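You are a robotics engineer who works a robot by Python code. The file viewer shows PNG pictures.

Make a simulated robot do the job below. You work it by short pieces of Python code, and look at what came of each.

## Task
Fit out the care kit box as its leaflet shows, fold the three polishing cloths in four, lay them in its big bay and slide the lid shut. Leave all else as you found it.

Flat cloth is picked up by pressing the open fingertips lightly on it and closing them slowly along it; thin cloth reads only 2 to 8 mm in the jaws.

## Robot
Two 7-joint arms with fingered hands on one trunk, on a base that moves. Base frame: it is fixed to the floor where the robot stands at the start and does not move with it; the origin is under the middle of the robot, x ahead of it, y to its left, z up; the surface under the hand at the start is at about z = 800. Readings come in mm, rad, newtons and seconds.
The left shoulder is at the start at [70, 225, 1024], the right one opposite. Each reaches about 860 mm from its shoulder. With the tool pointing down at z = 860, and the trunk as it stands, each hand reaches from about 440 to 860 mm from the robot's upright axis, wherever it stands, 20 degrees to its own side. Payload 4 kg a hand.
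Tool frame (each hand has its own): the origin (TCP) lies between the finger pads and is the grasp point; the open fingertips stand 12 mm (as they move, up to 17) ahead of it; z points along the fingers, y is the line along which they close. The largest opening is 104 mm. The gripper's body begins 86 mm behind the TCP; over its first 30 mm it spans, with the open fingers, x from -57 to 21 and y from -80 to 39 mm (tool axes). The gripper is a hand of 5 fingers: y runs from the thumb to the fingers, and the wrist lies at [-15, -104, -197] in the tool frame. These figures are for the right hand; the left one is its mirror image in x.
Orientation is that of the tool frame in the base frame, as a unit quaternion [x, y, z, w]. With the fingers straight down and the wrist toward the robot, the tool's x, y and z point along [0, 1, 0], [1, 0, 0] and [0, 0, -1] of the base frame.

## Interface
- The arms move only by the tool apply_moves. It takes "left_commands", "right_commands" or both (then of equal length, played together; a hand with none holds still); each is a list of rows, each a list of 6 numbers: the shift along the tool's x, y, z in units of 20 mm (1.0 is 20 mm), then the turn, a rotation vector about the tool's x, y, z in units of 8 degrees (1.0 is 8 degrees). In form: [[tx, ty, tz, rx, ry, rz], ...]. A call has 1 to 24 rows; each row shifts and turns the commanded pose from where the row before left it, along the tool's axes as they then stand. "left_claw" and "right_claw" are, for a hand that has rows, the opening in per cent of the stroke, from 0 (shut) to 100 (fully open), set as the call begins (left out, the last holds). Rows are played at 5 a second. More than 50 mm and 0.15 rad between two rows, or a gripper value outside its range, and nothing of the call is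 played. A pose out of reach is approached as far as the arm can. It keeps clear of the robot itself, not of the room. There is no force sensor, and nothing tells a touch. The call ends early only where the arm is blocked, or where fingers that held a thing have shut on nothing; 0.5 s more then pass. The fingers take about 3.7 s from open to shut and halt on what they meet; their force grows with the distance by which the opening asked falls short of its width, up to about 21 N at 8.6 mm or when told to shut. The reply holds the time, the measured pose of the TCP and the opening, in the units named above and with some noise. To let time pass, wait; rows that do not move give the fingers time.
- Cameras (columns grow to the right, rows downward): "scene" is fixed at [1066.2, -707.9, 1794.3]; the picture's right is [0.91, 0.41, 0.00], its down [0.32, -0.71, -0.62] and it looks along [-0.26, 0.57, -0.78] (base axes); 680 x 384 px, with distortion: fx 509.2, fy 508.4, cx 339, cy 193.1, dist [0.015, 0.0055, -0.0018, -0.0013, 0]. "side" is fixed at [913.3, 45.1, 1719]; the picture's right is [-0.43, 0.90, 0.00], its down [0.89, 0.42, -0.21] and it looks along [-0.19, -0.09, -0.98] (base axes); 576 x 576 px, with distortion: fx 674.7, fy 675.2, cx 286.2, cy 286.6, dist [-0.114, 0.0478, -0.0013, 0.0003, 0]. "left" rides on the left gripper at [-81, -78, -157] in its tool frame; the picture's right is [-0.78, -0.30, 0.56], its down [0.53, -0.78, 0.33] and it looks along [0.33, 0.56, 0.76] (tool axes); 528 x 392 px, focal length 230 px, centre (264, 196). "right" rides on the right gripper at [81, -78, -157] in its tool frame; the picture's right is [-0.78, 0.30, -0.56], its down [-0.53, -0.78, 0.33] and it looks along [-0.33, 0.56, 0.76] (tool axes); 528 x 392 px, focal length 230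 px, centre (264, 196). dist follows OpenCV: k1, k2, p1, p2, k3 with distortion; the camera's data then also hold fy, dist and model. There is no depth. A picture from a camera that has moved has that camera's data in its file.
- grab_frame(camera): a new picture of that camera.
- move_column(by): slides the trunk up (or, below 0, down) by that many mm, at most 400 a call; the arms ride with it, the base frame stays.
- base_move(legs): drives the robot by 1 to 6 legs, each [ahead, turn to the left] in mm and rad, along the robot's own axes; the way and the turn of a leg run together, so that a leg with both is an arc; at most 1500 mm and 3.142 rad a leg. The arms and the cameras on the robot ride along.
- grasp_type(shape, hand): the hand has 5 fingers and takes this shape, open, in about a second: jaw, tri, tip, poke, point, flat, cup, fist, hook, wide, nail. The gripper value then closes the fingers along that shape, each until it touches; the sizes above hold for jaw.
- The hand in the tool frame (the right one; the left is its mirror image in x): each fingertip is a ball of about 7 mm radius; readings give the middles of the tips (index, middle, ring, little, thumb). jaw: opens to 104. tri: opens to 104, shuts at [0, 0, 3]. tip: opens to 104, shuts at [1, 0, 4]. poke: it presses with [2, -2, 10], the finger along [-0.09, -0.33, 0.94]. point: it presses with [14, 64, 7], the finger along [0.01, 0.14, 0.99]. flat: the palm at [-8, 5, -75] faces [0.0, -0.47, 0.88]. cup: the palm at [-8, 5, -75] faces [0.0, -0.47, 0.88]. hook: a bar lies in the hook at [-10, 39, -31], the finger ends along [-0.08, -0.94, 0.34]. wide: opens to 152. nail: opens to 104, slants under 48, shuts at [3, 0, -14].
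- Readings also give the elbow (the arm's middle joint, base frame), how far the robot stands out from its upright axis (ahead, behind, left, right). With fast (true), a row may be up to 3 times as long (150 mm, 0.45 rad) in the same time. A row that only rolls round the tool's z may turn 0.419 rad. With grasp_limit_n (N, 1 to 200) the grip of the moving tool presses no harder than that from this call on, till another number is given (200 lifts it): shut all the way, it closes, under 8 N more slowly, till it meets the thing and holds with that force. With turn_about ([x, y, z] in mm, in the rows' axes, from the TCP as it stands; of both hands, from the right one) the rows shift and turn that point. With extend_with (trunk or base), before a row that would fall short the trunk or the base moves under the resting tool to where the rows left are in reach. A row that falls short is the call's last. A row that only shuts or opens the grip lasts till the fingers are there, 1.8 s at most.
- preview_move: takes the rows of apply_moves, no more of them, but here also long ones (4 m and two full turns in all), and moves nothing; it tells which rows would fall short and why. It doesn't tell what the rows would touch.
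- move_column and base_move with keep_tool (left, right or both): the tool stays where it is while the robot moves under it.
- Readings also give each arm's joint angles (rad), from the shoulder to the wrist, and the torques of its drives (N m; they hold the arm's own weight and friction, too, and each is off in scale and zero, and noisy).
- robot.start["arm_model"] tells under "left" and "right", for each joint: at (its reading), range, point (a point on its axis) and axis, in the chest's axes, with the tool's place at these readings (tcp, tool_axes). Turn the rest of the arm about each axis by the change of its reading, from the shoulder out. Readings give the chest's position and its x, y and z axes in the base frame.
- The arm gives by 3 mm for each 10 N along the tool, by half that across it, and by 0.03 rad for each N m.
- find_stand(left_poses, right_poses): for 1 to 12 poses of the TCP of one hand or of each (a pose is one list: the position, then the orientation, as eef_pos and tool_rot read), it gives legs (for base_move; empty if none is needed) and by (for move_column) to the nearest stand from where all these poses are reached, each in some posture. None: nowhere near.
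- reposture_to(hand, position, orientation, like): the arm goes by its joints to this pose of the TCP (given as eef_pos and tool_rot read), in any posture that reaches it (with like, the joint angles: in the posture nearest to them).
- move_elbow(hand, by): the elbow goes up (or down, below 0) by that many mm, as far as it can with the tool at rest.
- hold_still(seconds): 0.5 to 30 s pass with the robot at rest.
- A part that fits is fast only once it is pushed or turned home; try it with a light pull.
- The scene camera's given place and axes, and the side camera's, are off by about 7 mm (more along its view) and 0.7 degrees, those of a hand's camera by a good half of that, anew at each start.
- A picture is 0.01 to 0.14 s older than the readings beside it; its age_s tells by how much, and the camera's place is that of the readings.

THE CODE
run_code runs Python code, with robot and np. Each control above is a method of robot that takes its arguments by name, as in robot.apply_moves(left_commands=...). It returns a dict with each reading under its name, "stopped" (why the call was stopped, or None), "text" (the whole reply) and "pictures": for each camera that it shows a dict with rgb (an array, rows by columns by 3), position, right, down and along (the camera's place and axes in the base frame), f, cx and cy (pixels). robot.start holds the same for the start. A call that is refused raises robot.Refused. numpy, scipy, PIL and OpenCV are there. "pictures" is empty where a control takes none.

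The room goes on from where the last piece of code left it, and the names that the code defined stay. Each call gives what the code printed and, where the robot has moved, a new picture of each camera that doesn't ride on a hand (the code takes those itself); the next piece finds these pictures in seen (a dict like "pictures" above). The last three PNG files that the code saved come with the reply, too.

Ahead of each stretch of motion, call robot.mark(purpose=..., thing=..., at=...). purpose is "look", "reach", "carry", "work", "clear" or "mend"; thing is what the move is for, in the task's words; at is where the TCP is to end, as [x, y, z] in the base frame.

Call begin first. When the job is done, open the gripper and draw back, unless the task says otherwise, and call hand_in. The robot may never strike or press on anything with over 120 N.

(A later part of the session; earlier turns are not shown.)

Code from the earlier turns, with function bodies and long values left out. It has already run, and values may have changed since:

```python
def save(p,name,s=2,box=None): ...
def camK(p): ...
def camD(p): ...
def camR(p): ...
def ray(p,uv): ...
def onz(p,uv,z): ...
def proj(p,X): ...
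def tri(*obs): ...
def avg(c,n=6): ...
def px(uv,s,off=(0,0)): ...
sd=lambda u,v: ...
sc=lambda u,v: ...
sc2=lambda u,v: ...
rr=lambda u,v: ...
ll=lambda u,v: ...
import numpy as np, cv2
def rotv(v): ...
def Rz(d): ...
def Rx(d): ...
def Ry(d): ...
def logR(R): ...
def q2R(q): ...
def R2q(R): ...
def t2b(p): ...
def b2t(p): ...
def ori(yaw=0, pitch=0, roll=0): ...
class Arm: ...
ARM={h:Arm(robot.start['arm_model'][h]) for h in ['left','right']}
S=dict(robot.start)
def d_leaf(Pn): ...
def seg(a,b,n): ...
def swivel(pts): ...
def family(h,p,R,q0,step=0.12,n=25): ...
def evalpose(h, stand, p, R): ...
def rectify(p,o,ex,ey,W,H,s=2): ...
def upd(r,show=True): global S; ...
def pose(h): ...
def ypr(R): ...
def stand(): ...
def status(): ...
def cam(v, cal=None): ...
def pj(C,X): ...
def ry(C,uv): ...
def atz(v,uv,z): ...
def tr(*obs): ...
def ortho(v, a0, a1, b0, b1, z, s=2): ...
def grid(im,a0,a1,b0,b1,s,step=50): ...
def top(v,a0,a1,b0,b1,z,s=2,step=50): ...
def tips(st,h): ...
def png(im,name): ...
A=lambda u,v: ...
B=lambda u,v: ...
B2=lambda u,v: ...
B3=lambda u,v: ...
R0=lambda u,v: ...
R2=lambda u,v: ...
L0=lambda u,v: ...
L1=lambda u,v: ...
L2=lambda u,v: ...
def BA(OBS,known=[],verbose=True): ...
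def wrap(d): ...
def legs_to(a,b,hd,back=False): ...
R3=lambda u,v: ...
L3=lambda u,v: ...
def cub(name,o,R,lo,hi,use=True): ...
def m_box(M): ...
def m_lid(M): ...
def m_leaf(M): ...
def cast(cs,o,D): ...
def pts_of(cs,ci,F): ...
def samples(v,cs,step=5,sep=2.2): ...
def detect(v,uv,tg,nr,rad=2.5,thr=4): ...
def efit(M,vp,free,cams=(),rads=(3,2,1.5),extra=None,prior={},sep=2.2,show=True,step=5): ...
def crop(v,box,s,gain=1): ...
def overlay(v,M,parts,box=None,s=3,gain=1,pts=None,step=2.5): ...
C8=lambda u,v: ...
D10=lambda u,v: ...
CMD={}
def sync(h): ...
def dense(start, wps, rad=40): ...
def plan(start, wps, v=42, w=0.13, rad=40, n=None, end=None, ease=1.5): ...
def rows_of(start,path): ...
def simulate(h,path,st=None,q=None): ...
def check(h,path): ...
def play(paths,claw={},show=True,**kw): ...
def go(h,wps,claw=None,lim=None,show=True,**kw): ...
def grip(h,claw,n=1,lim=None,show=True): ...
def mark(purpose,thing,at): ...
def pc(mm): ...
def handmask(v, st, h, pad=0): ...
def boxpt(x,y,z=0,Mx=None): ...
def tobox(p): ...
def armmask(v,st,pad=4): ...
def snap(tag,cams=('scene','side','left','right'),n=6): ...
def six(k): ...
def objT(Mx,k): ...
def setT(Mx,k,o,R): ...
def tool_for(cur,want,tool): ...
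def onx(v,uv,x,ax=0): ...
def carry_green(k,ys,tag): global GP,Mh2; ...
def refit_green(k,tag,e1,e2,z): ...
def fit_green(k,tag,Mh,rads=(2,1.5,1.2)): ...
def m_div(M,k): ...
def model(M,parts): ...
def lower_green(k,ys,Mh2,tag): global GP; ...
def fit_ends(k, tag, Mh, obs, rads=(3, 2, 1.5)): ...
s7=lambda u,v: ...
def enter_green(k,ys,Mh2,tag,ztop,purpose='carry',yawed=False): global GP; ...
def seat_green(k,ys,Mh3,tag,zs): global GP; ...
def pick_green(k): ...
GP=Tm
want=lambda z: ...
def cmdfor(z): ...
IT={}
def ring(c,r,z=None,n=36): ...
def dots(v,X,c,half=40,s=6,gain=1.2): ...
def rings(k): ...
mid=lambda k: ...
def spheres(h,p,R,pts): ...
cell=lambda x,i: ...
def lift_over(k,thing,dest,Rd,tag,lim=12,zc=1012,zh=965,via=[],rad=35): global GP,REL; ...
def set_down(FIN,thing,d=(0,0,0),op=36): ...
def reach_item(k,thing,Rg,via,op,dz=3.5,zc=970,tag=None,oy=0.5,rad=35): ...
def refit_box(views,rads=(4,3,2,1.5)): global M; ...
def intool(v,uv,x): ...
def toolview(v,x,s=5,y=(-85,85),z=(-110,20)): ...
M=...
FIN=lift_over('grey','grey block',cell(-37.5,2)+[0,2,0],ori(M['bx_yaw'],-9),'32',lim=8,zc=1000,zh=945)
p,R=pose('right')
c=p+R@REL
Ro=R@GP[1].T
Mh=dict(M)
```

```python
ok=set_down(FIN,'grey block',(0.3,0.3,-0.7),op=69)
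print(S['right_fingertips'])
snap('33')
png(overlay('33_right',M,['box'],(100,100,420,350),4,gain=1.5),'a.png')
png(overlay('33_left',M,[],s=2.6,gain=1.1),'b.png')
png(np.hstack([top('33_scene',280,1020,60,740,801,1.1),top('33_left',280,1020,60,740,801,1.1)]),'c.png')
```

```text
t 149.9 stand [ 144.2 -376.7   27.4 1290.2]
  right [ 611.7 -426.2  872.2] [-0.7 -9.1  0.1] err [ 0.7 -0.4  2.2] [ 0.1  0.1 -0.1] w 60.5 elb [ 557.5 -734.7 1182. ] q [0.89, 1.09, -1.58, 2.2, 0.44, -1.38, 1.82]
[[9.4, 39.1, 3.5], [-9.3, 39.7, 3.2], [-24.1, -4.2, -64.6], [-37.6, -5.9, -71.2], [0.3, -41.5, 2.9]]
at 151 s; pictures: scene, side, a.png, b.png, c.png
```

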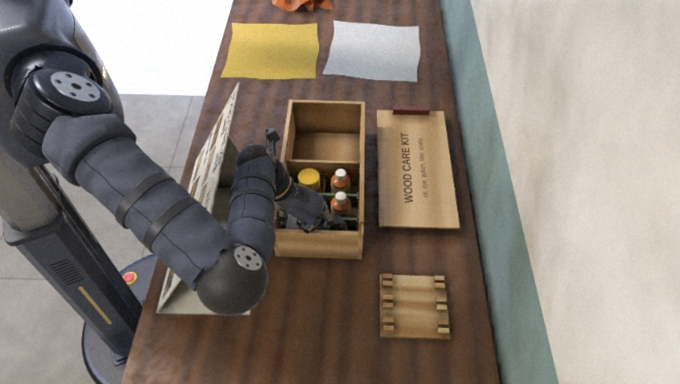

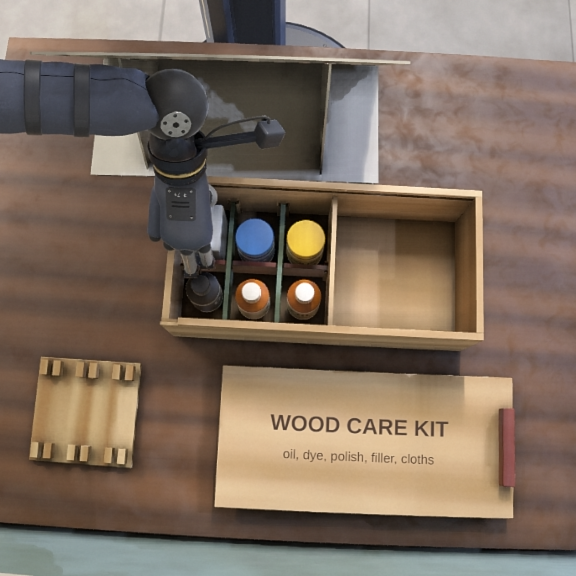

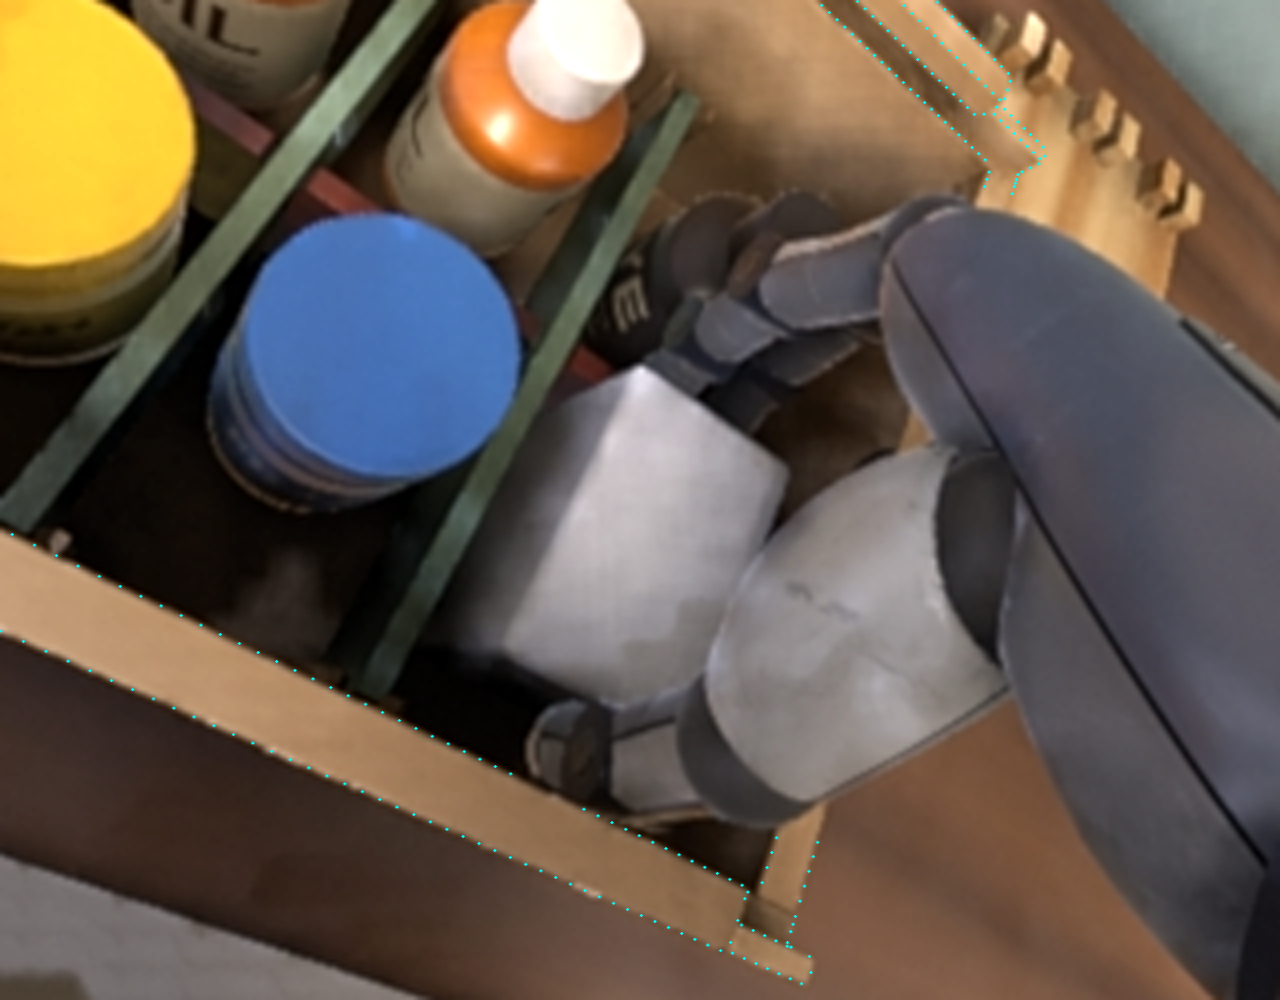

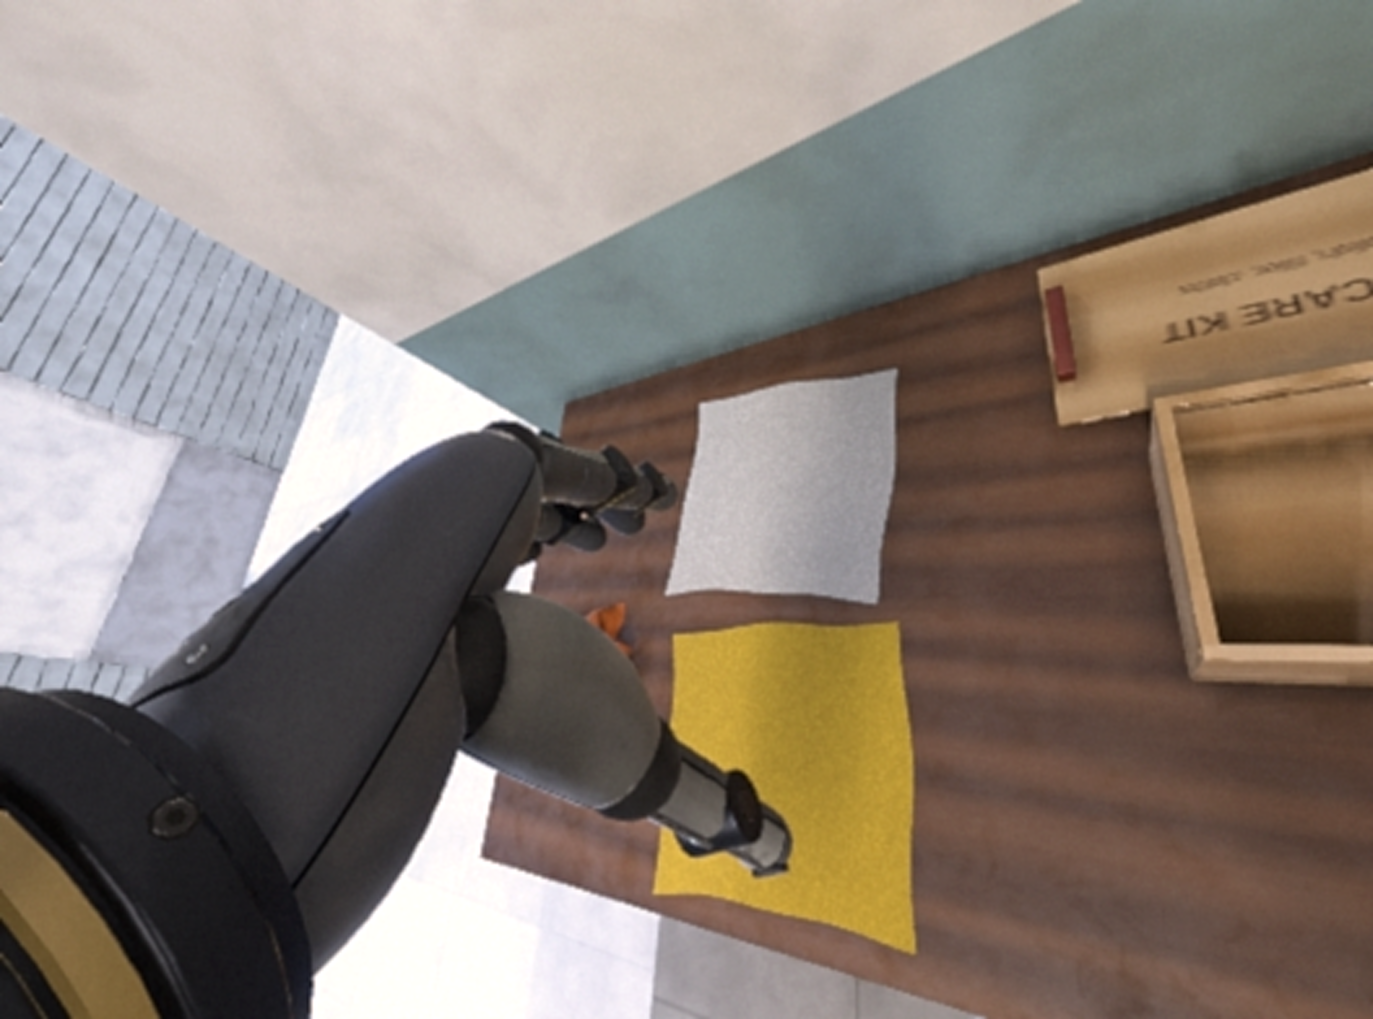

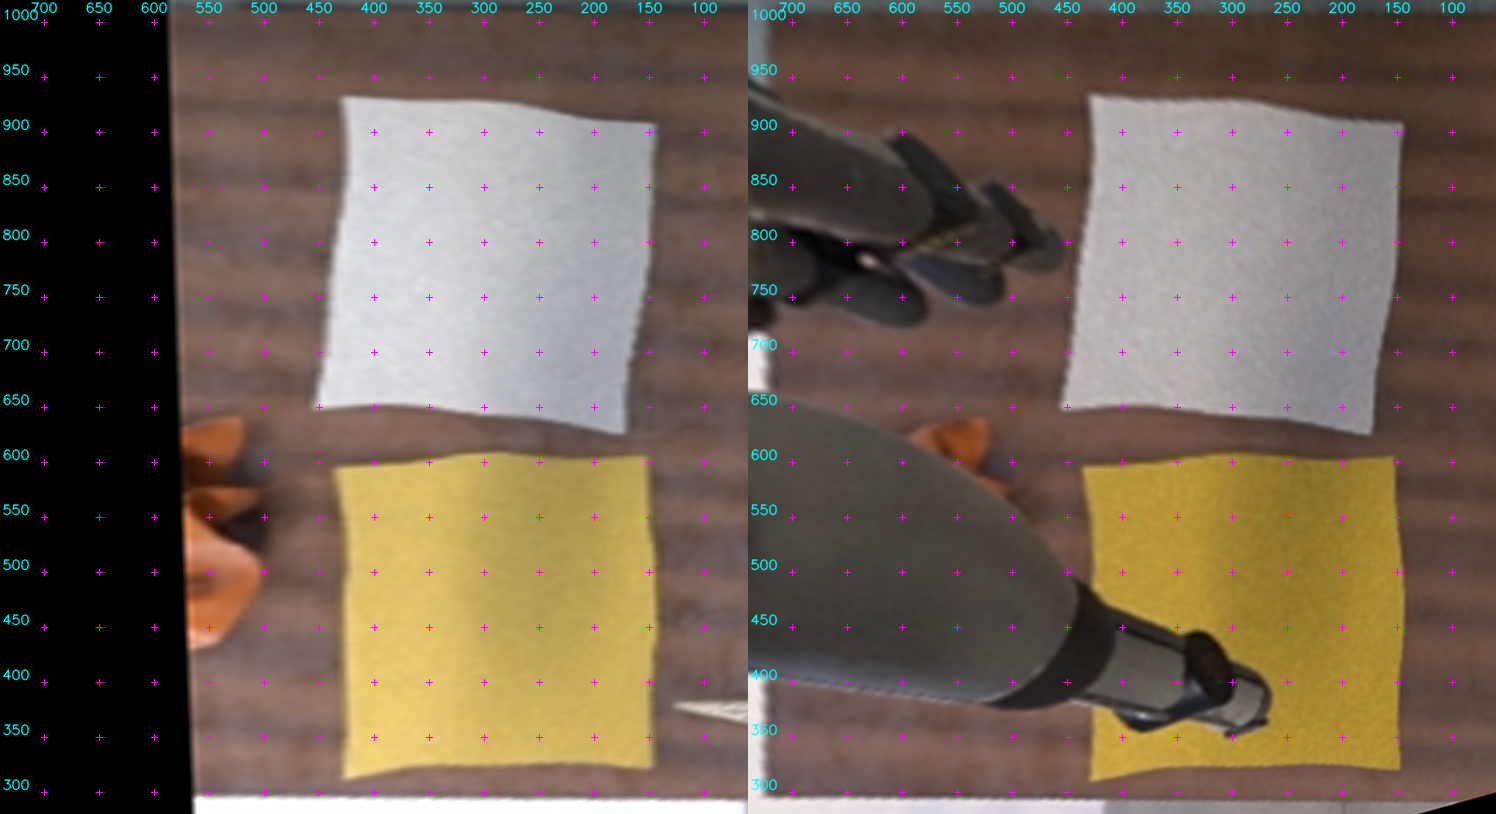

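```python
for uv in [(340,315),(282,468),(185,437),(0,375),(245,590),(0,655),(400,345),(560,425),(100,655)]: print(uv,atz('33_left',px(uv,2.6),0))
print('table',atz('33_left',px((482,856),2.6),801),atz('33_left',px((566,402),2.6),801))
def simq(h,st,poses,q):
    for nm,p,R in poses:
        A=ARM[h];Rc=Rz(st[2]);c=np.array([st[0],st[1],st[3]]);p0,R0=A.fk(q)[:2];p0=Rc@p0+c;R0=Rc@R0
        print(nm,end=' ');q=simulate(h,plan((p0,R0),[(np.array(p,float),R)]),st=st,q=q)
    return q
for st in [(110,295,0,1200),(130,295,0,1170)]:
    print(st)
    simq('right',st,[('park',[610,95,1000],ori(0)),('w1',[767,175,812],ori(3)),('w1up',[767,175,990],ori(3)),('w1lay',[640,185,820],ori(3)),('w2',[660,300,815],ori(85)),('w2up',[660,300,990],ori(85)),('w2lay',[660,100,820],ori(85))],S['right_joint angles'])
    simq('left',st,[('w1',[788,418,812],ori(-13)),('w1up',[788,418,990],ori(-13)),('w1lay',[660,428,820],ori(-13)),('w2',[760,295,815],ori(-95)),('w2up',[760,295,990],ori(-95)),('w2lay',[760,100,820],ori(-95))],S['left_joint angles'])
```

```text
(340, 315) [3115.5 4319.     0. ]
(282, 468) [1890.9 4379.3    0. ]
(185, 437) [2698.5 7021.3    0. ]
(0, 375) [16373.4 51214.4     0. ]
(245, 590) [1053.2 4275.5    0. ]
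(0, 655) [  617.3 10963.8     0. ]
(400, 345) [2496.5 3249.3    0. ]
(560, 425) [1591.2 1684.8    0. ]
(100, 655) [ 646.3 6774.5    0. ]
table [297.2 721.7 801. ] [1011.1  720.8  801. ]
(110, 295, 0, 1200)
park sim right rows 8 ikerr 0.000 leaflet 73 swivel 83..92 (end 83) reach 326 limit 0.23 q [1.36, 1.0, -1.34, 2.2, 0.92, -1.43, 1.19]
w1 sim right rows 8 ikerr 0.000 leaflet 33 swivel 82..83 (end 82) reach 527 limit 0.34 q [1.15, 0.48, -1.49, 1.34, 0.67, -0.98, 1.05]
w1up sim right rows 6 ikerr 0.000 leaflet 66 swivel 80..82 (end 80) reach 522 limit 0.73 q [1.42, 0.55, -1.38, 1.52, 0.92, -1.28, 0.95]
w1lay sim right rows 7 ikerr 0.000 leaflet 31 swivel 81..83 (end 83) reach 484 limit 0.64 q [1.08, 0.67, -1.55, 1.87, 0.48, -1.22, 1.35]
w2 sim right rows 13 ikerr 0.000 leaflet 31 swivel 83..96 (end 91) reach 536 limit 0.64 q [1.27, 0.38, -1.69, 1.29, 1.82, -0.76, -0.78]
w2up sim right rows 6 ikerr 0.000 leaflet 106 swivel 91..92 (end 91) reach 532 limit 0.79 q [1.57, 0.46, -1.6, 1.47, 1.91, -0.97, -0.58]
w2lay sim right rows 8 ikerr 0.000 leaflet 28 swivel 91..94 (end 94) reach 525 limit 0.85 q [1.22, 0.8, -1.59, 1.35, 2.01, -0.92, -1.2]
w1 sim left rows 12 ikerr 0.000 leaflet 566 swivel 71..77 (end 77) reach 548 limit 0.34 q [1.09, 0.46, -1.36, 1.22, 0.78, -0.88, 0.69]
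w1up sim left rows 6 ikerr 0.000 leaflet 560 swivel 74..76 (end 74) reach 544 limit 0.81 q [1.35, 0.53, -1.26, 1.41, 0.97, -1.2, 0.65]
w1lay sim left rows 7 ikerr 0.000 leaflet 540 swivel 75..79 (end 79) reach 507 limit 0.70 q [0.99, 0.73, -1.4, 1.81, 0.56, -1.06, 1.01]
w2 sim left rows 13 ikerr 0.010 leaflet 541 swivel 73..108 (end 108) reach 641 limit 0.04 q [1.26, -0.16, -1.32, 0.07, 1.92, -1.25, -1.63]
w2up sim left rows 6 ikerr 1.227 leaflet 471 swivel 97..108 (end 97) reach 641 limit 0.02 q [1.62, -0.38, -1.43, 0.05, 2.04, -1.79, -2.0]
w2lay sim left rows 8 ikerr 0.278 leaflet 384 swivel 73..174 (end 73) reach 641 limit 0.05 q [1.19, -0.2, -1.42, 0.45, 1.83, -1.02, -1.18]
(130, 295, 0, 1170)
park sim right rows 8 ikerr 0.000 leaflet 46 swivel 82..92 (end 82) reach 320 limit 0.18 q [1.41, 1.03, -1.29, 2.27, 1.0, -1.51, 1.2]
w1 sim right rows 8 ikerr 0.000 leaflet 8 swivel 82..82 (end 82) reach 498 limit 0.27 q [1.17, 0.54, -1.48, 1.49, 0.67, -1.07, 1.09]
w1up sim right rows 6 ikerr 0.000 leaflet 46 swivel 80..82 (end 80) reach 494 limit 0.65 q [1.45, 0.58, -1.35, 1.61, 0.95, -1.36, 0.98]
w1lay sim right rows 7 ikerr 0.000 leaflet 12 swivel 80..82 (end 82) reach 464 limit 0.52 q [1.12, 0.7, -1.54, 1.99, 0.51, -1.31, 1.37]
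w2 sim right rows 13 ikerr 0.000 leaflet 11 swivel 82..94 (end 91) reach 508 limit 0.52 q [1.31, 0.44, -1.67, 1.44, 1.74, -0.77, -0.65]
w2up sim right rows 6 ikerr 0.000 leaflet 87 swivel 90..91 (end 90) reach 504 limit 0.85 q [1.6, 0.49, -1.55, 1.56, 1.88, -1.01, -0.49]
w2lay sim right rows 8 ikerr 0.000 leaflet 7 swivel 89..93 (end 93) reach 496 limit 0.90 q [1.25, 0.87, -1.57, 1.5, 1.97, -0.94, -1.1]
w1 sim left rows 11 ikerr 0.000 leaflet 566 swivel 71..77 (end 77) reach 520 limit 0.34 q [1.12, 0.53, -1.35, 1.38, 0.77, -0.97, 0.75]
w1up sim left rows 6 ikerr 0.000 leaflet 560 swivel 74..77 (end 74) reach 516 limit 0.73 q [1.39, 0.57, -1.24, 1.51, 1.0, -1.28, 0.69]
w1lay sim left rows 7 ikerr 0.000 leaflet 540 swivel 75..79 (end 79) reach 487 limit 0.58 q [1.02, 0.78, -1.39, 1.93, 0.59, -1.14, 1.04]
w2 sim left rows 13 ikerr 0.000 leaflet 541 swivel 75..84 (end 75) reach 617 limit 0.52 q [1.24, 0.12, -1.36, 0.67, 1.86, -1.17, -1.29]
w2up sim left rows 6 ikerr 0.000 leaflet 516 swivel 75..76 (end 76) reach 614 limit 0.54 q [1.5, 0.2, -1.32, 0.87, 1.91, -1.36, -1.04]
w2lay sim left rows 8 ikerr 0.242 leaflet 416 swivel 71..179 (end 71) reach 641 limit 0.06 q [1.23, -0.22, -1.37, 0.45, 1.77, -1.06, -1.13]
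at 151 s; pictures: none, as the robot has not moved
```

```python
p,R=CMD['right']; park=np.array([690,-335,1050])
path=plan(CMD['right'],[(np.r_[p[:2],1000],R,50),(park,ori(25))])
if check('right',path):
    mark('clear','grey block',park); play({'right':path})
    snap('34'); refit_box(['34_side','34_scene'])
    png(overlay('34_right',M,[],s=2.4,gain=1.4),'a.png')
    lg=legs_to(130,300,0); print(lg)
    s=stand(); rel=Rz(-s[2])@(pose('right')[0]-[s[0],s[1],0])
    mark('reach','white cloth',rel+[130,300,0])
    upd(robot.base_move(legs=lg[:2]))
    snap('35')
    png(np.hstack([overlay('35_right',M,[],s=1.6,gain=1.2),overlay('35_left',M,[],s=1.6,gain=1.0)]),'b.png')
```

```text
sim right rows 9 ikerr 0.000 leaflet 32 swivel 84..92 (end 84) reach 332 limit 0.13 q [1.27, 1.03, -1.37, 2.18, 0.81, -1.37, 1.23]
preview: every row is in reach
t 153.6 stand [ 144.2 -376.7   27.4 1290.5]
  right [ 690.8 -336.  1051.3] [24.7 -0.   0.1] err [ 0.8 -1.   1.3] [ 0.1  0.1 -0.3] w 70.7 elb [ 593.9 -704.3 1237. ] q [1.26, 1.03, -1.35, 2.18, 0.81, -1.38, 1.22]
bx_a 648.76(0.04), bx_b -270.36(0.05), bx_yaw -0.59(0.02)
{'34_side': (522, 0.13), '34_scene': (161, 0.12)}
[[0, 1.1138595076463322], [676.7996416087916, 0], [0, -1.5918241826430946]]
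t 160.2 stand [ 137.2  285.2   89.9 1290.5]
  left [-108.   821.9 1267.2] [89.9  0.   0. ] w 103.7 jaw elb [-343.1  565.3 1308. ] q [1.61, 0.94, -1.04, 1.91, 1.25, -1.7, 0.86]
  right [ 353.   788.8 1051.5] [87.2  0.   0.1] w 70.7 tri elb [ 635.4  534.9 1237. ] q [1.25, 1.03, -1.35, 2.18, 0.81, -1.38, 1.22]
at 160 s; pictures: scene, side, a.png, b.png
```

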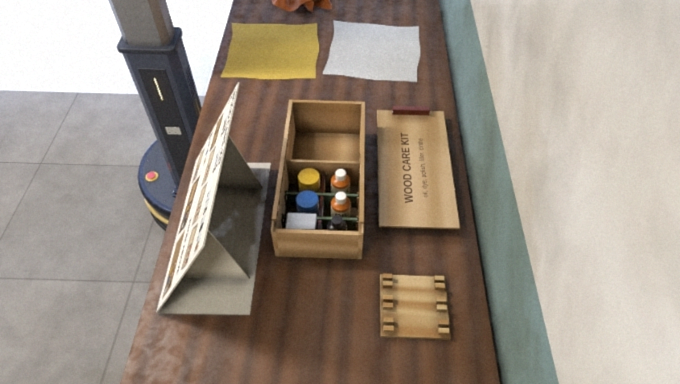

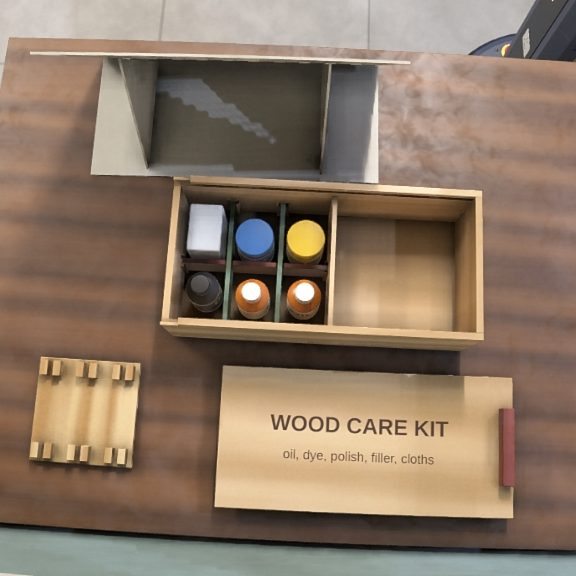

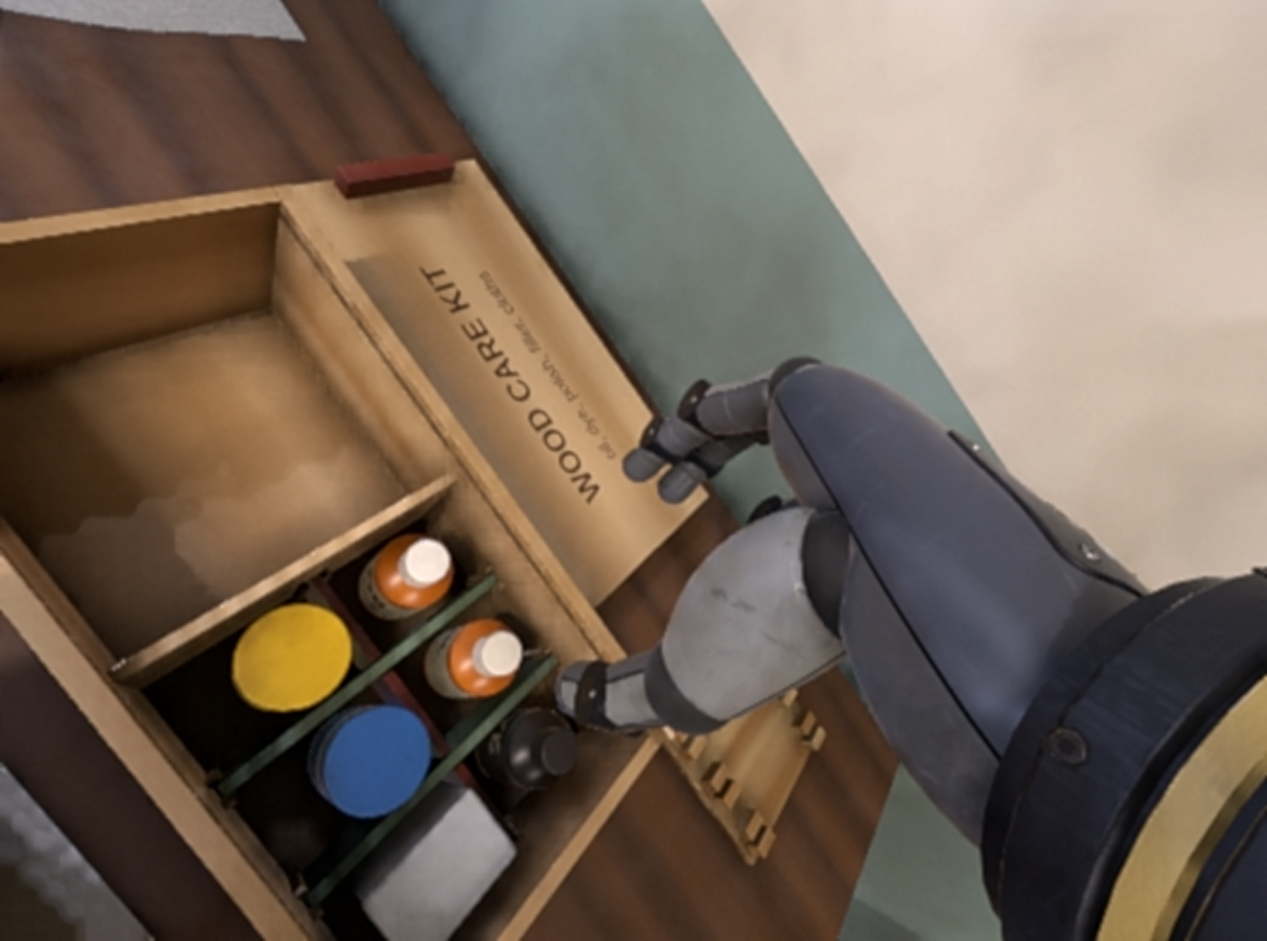

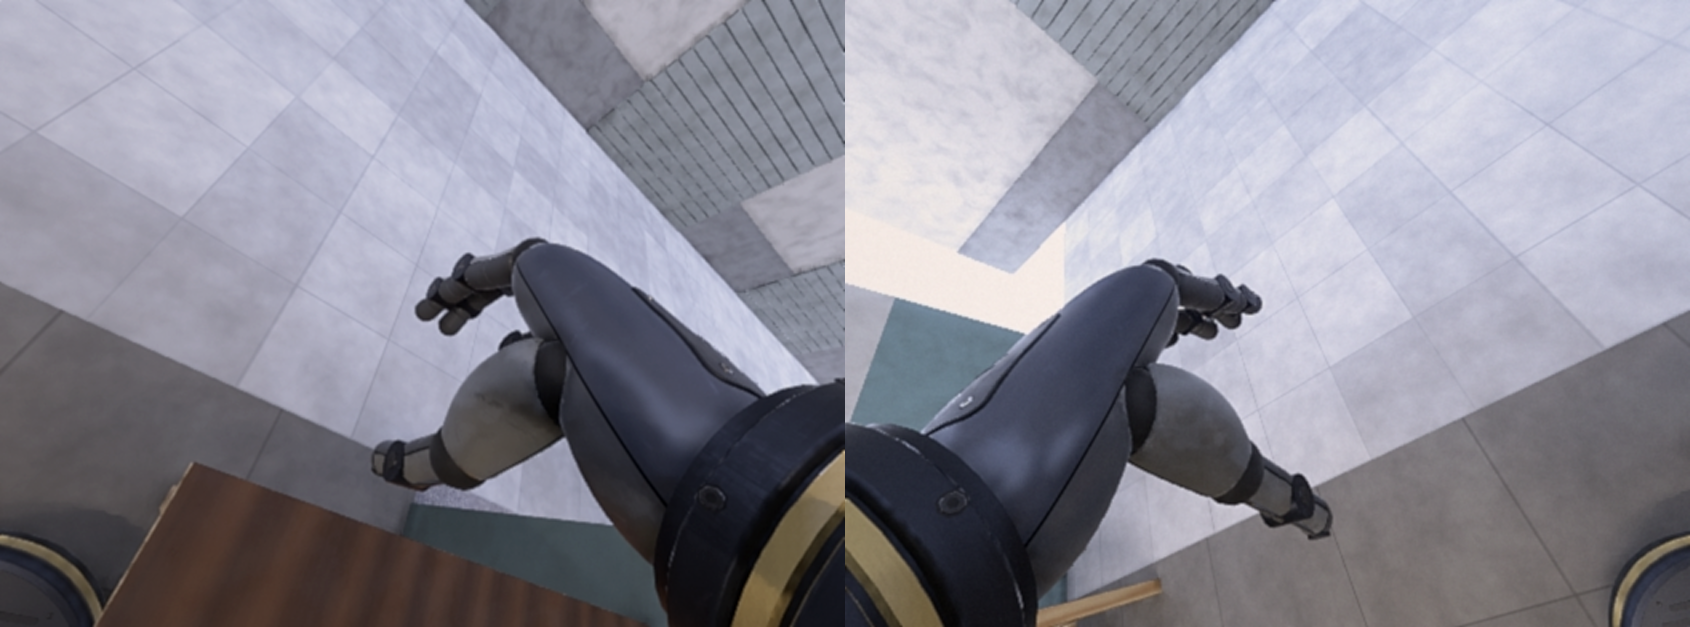

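```python
upd(robot.base_move(legs=[[0,float(np.radians(-90))]]))
sync('left');sync('right')
snap('36')
png(overlay('36_left',M,[],s=2.4),'a.png'); png(overlay('36_right',M,[],s=2.4),'b.png')
png(np.hstack([top('36_scene',280,1020,60,740,801,1.1),top('36_left',280,1020,60,740,801,1.1)]),'c.png')
```

```text
t 165.0 stand [ 137.   286.     2.1 1290.5]
  left [ 664.5  551.4 1266.9] [2.1 0.  0. ] w 103.7 jaw elb [ 398.   776.7 1308. ] q [1.6, 0.94, -1.04, 1.91, 1.25, -1.7, 0.85]
  right [ 648.1   89.4 1051. ] [-0.6  0.   0. ] w 70.7 tri elb [ 404.5 -201.9 1236. ] q [1.25, 1.03, -1.35, 2.18, 0.81, -1.38, 1.22]
at 165 s; pictures: scene, side, a.png, b.png, c.png
```

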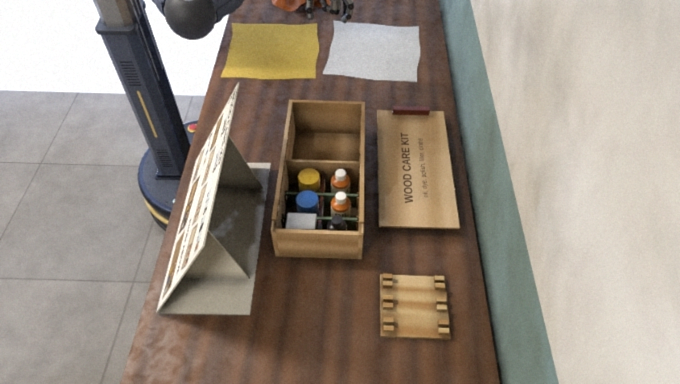

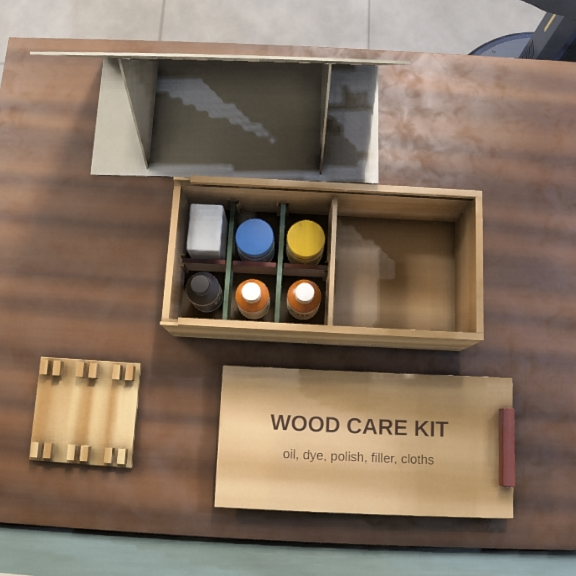

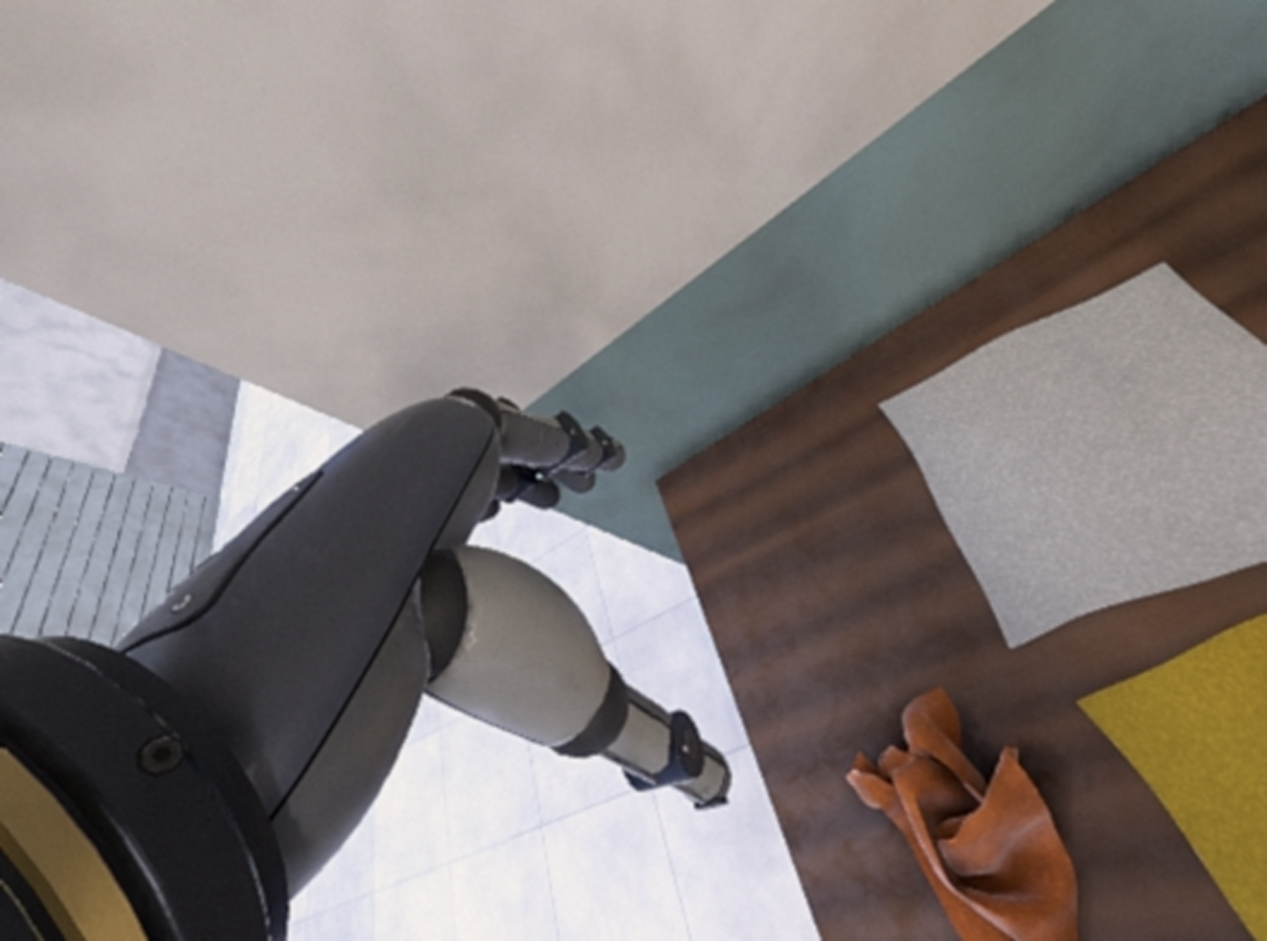

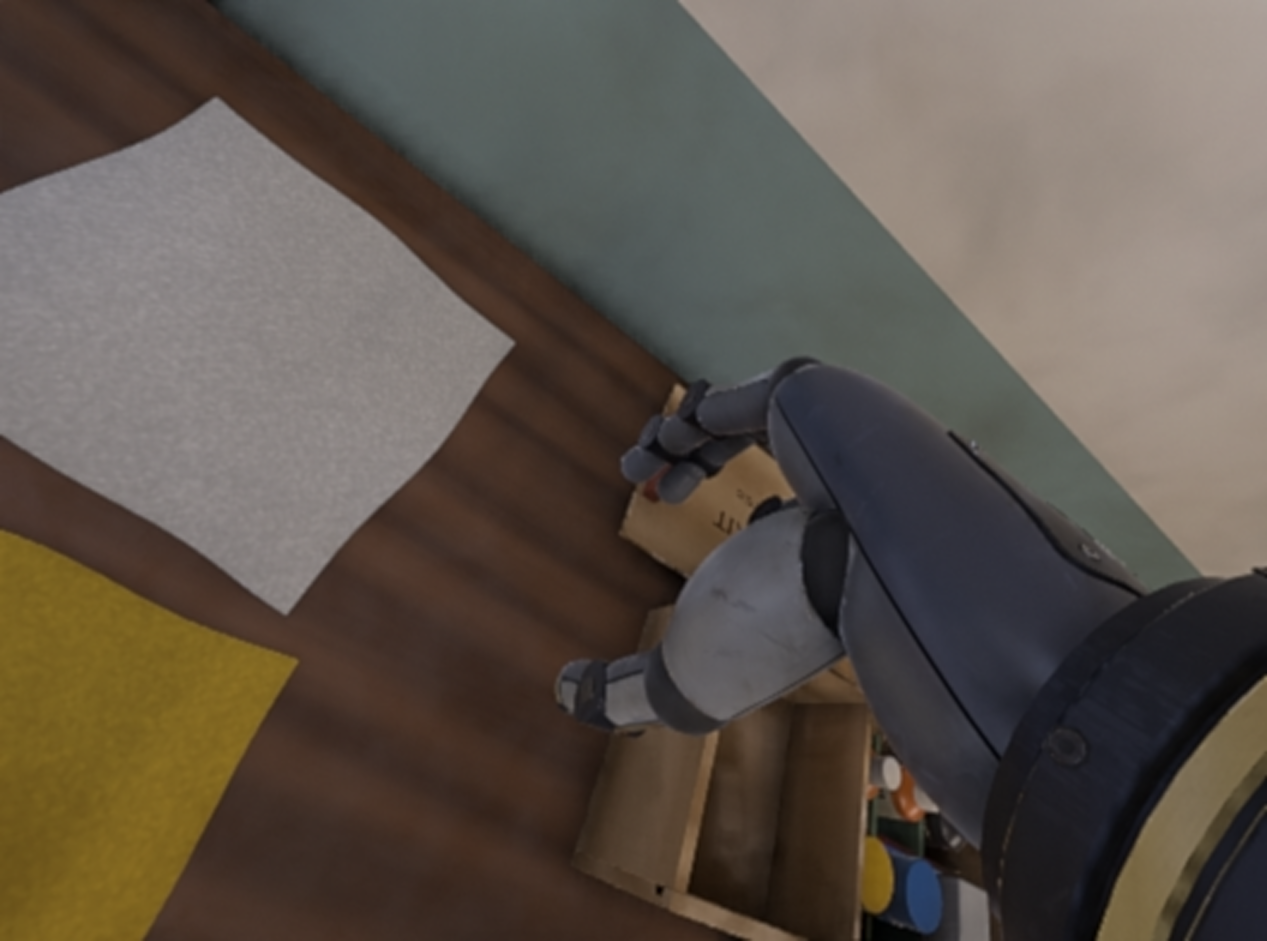

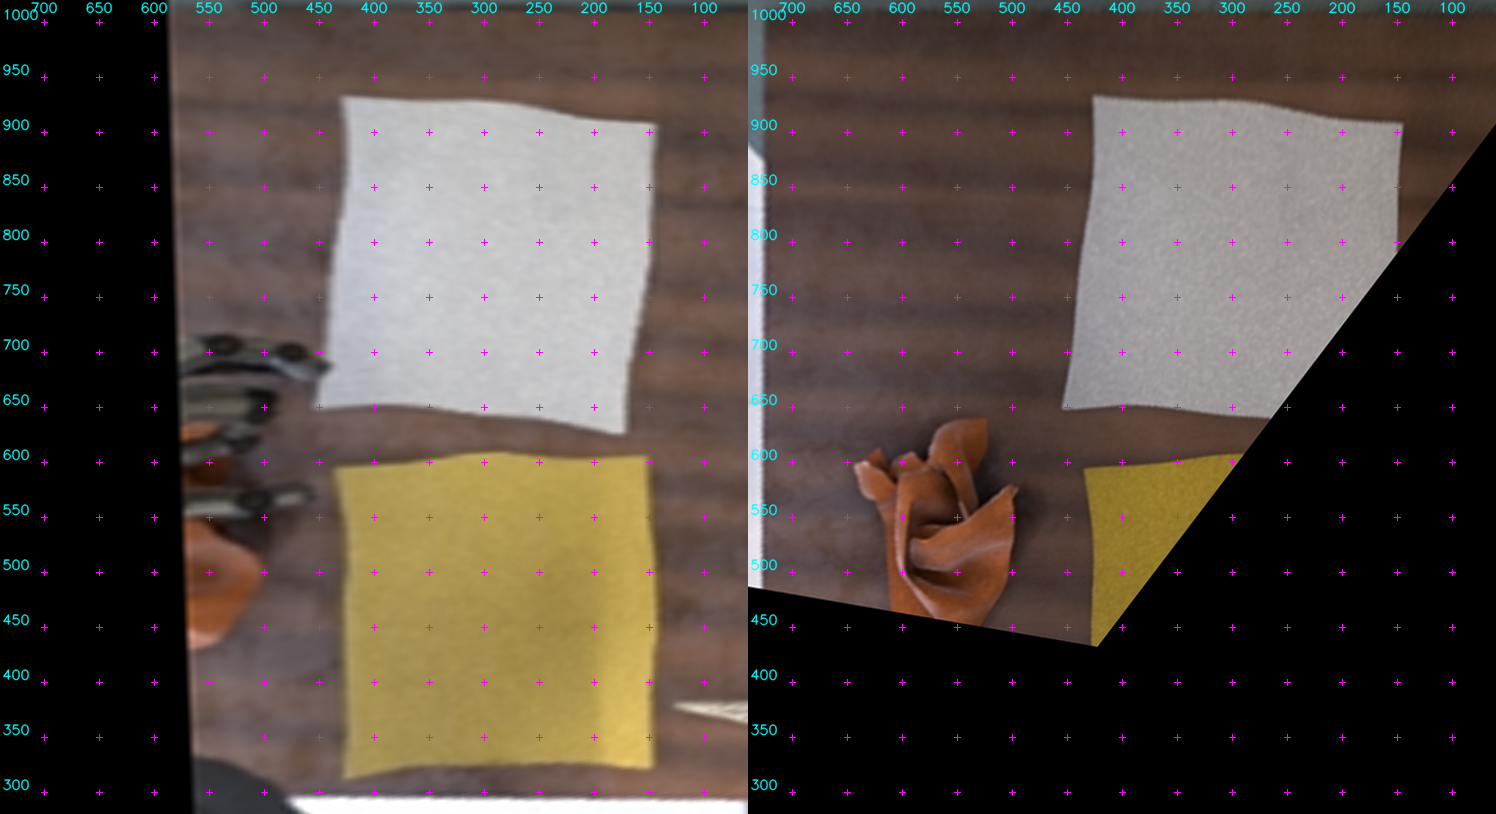

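```python
def plan2(wl,wr,**kw):
    a=plan(CMD['left'],wl,**kw); b=plan(CMD['right'],wr,**kw); n=max(len(a),len(b))
    return {'left':plan(CMD['left'],wl,n=n,**kw),'right':plan(CMD['right'],wr,n=n,**kw)}
def check2(paths):
    for h in paths: simulate(h,paths[h])
    n=len(paths['left']); st=int(np.ceil(n/24)); idx=list(range(n-1,-1,-st))[::-1]
    r=robot.preview_move(**{h+'_commands':rows_of(CMD[h],[paths[h][i] for i in idx]) for h in paths})
    t=[l for l in r['text'].split('\n') if 'fingertips' not in l]; print('preview:',t); return not any('short' in l for l in t)
def both(tag,s=1.6,gain=1.15,name='a.png'):
    snap(tag); png(np.hstack([overlay(tag+'_left',M,[],s=s,gain=gain),overlay(tag+'_right',M,[],s=s,gain=gain*1.15)]),name)
def scn(tag,name='b.png',box=(200,0,460,110),s=6): png(crop(tag+'_scene',box,s),name)
gl=np.array([788.7,413,813.]); gr=np.array([767.5,176,813.]); Rl=ori(-13); Rr=ori(3)
paths=plan2([(gl+[0,0,70],Rl,55),(gl,Rl)],[(gr+[0,0,70],Rr,55),(gr,Rr)],end=(10,7))
if check2(paths):
    mark('reach','white cloth',gl)
    upd(robot.grasp_type(shape='tri',hand='left'),False)
    play(paths,{'left':pc(58),'right':pc(58)},grasp_limit_n=12)
    print(tips(S,'left')[[0,1,4]],tips(S,'right')[[0,1,4]])
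    both('37'); scn('37')
```

```text
sim left rows 17 ikerr 0.000 leaflet 557 swivel 71..77 (end 77) reach 569 limit 0.34 q [0.97, 0.38, -1.41, 1.08, 0.67, -0.71, 0.73]
sim right rows 17 ikerr 0.000 leaflet 75 swivel 82..84 (end 82) reach 537 limit 0.35 q [0.98, 0.48, -1.52, 1.28, 0.48, -0.87, 1.18]
preview: ['every row is in reach']
t 169.8 stand [ 137.   285.8    2.1 1290.2]
  left [788.8 412.7 813.4] [-12.8  -0.1   0.1] err [ 0.1 -0.3  0.4] [0.1 0.1 0.2] w 58.0 elb [ 456.1  624.7 1115. ] q [0.97, 0.38, -1.41, 1.08, 0.66, -0.72, 0.73]
  right [767.7 176.3 813.3] [ 3.1 -0.2  0. ] err [0.2 0.3 0.3] [0.  0.2 0.1] w 58.5 elb [ 472.2  -60.1 1123. ] q [0.98, 0.48, -1.51, 1.28, 0.49, -0.87, 1.17]
[[821.8 396.5 809.3]
 [825.  414.1 809.4]
 [753.  421.4 810.4]] [[803.1 186.7 808.8]
 [804.1 169.1 808.9]
 [730.2 174.2 810.8]]
at 170 s; pictures: scene, side, a.png, b.png
```

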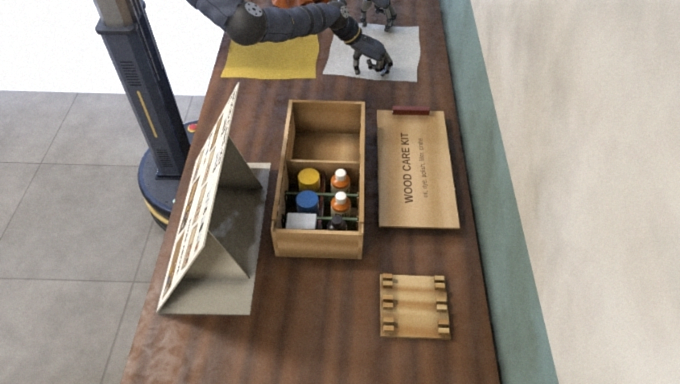

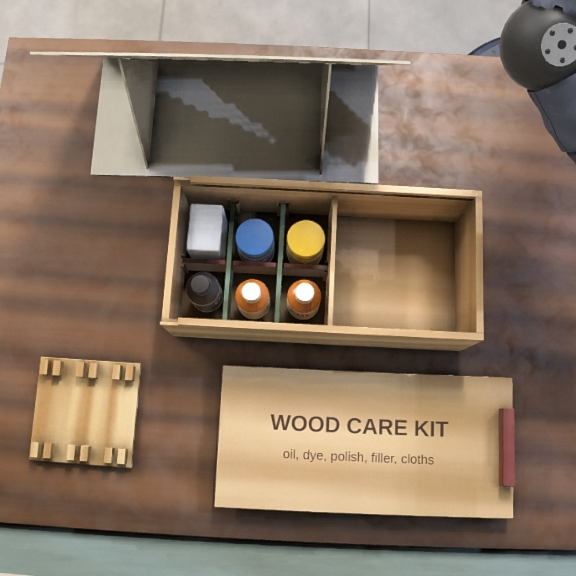

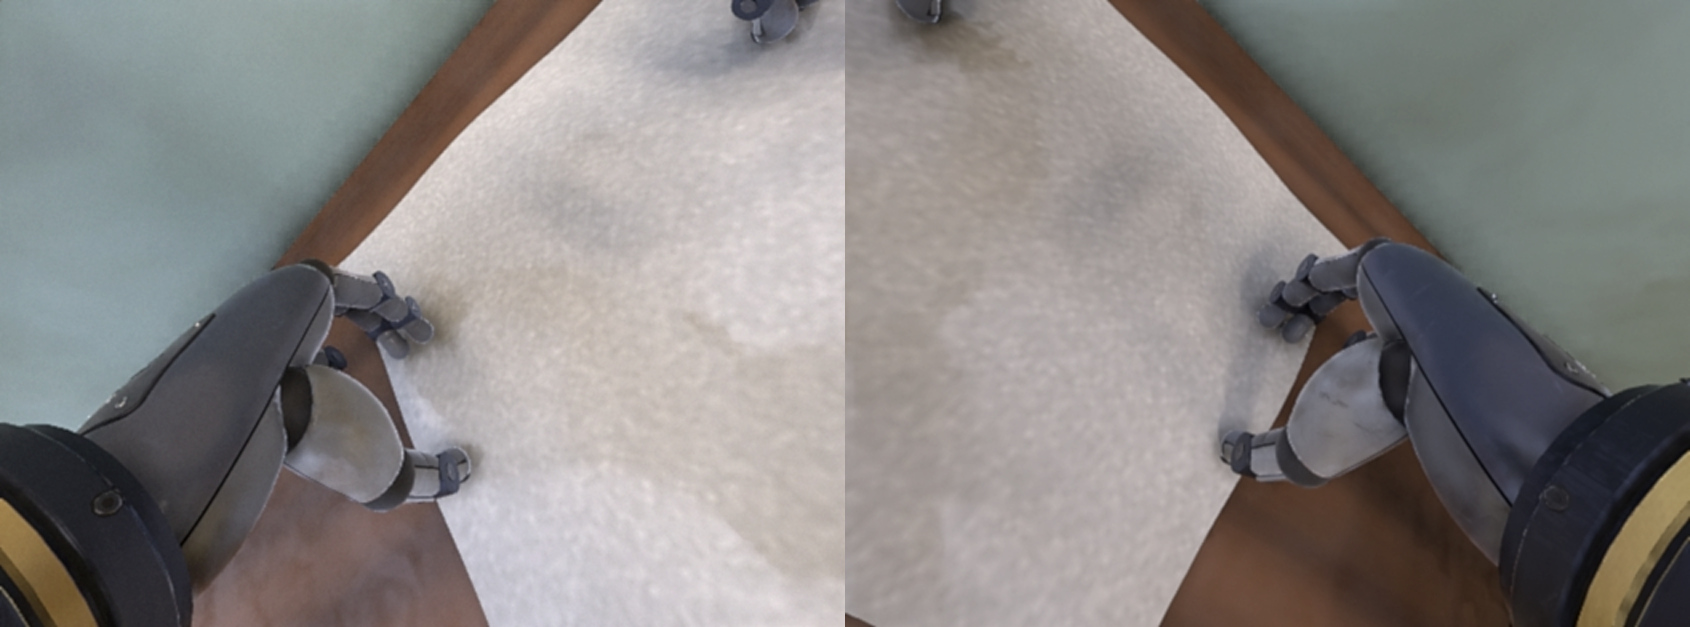

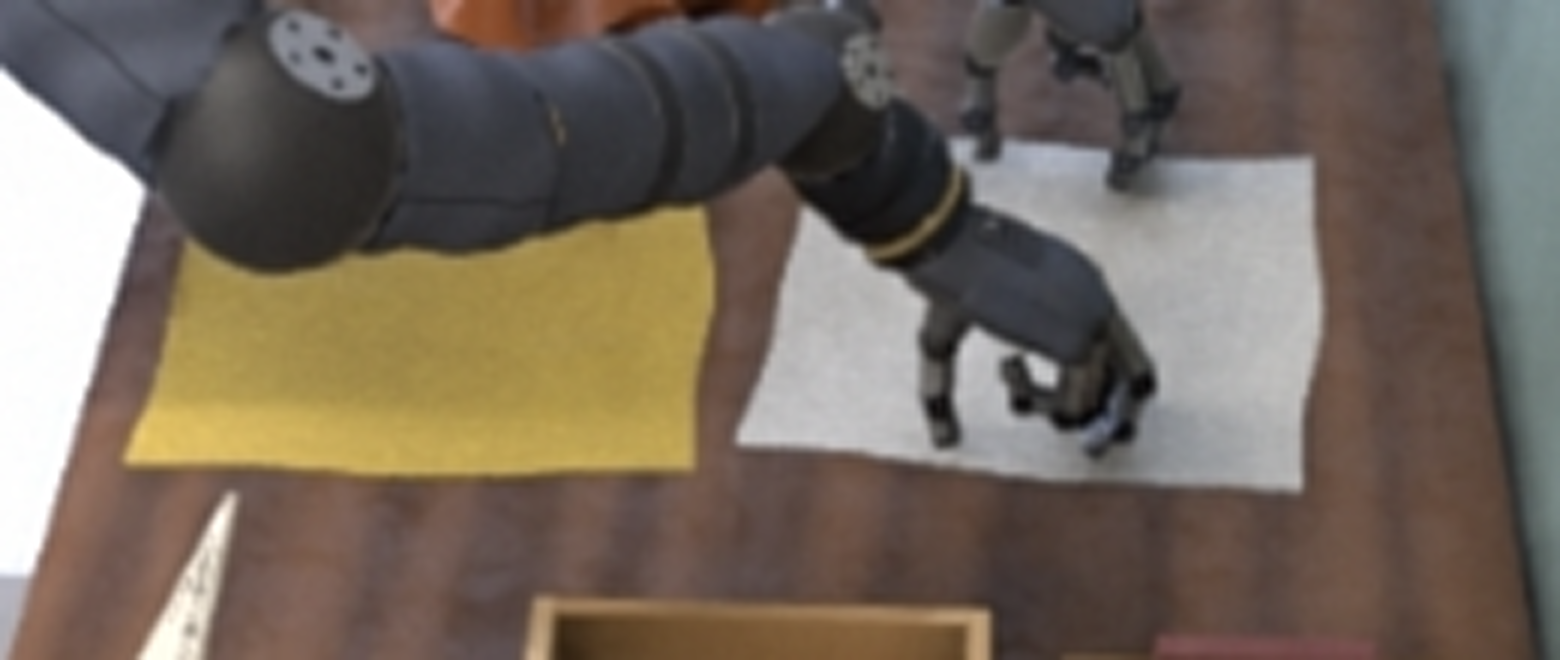

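```python
def shift(d,hands=('left','right'),n=1,claw={},**kw):
    return play({h:[(CMD[h][0]+np.array(d,float)*(i+1)/n,CMD[h][1]) for i in range(n)] for h in hands},claw,**kw)
def zerr(h): return pose(h)[0][2]-CMD[h][0][2]
mark('work','white cloth',gl-[0,0,3])
shift([0,0,-3])
e={h:zerr(h) for h in['left','right']}
if min(e.values())<1.2:
    play({h:[(CMD[h][0]-[0,0,max(0,2.2-e[h])],CMD[h][1])] for h in e})
print(tips(S,'left')[[0,1,4]],tips(S,'right')[[0,1,4]])
```

```text
t 170.2 stand [ 136.1  285.8    2.1 1290.4]
  left [789.1 412.7 812.8] [-12.8   0.    0.2] err [ 0.4 -0.3  2.8] [ 0.2 -0.   0.2] w 58.7 elb [ 455.7  623.8 1115. ] q [0.97, 0.37, -1.4, 1.08, 0.66, -0.71, 0.73]
  right [768.  176.3 812.7] [ 3.1 -0.1 -0.1] err [0.5 0.3 2.7] [-0.1  0.1  0.1] w 58.5 elb [ 472.6  -59.1 1123. ] q [0.98, 0.47, -1.51, 1.27, 0.49, -0.87, 1.17]
[[822.1 396.5 808.8]
 [825.5 412.3 809.3]
 [753.4 421.5 809.8]] [[803.4 186.6 808.2]
 [804.5 169.1 808.3]
 [730.5 174.1 810.2]]
at 170 s; pictures: scene, side
```

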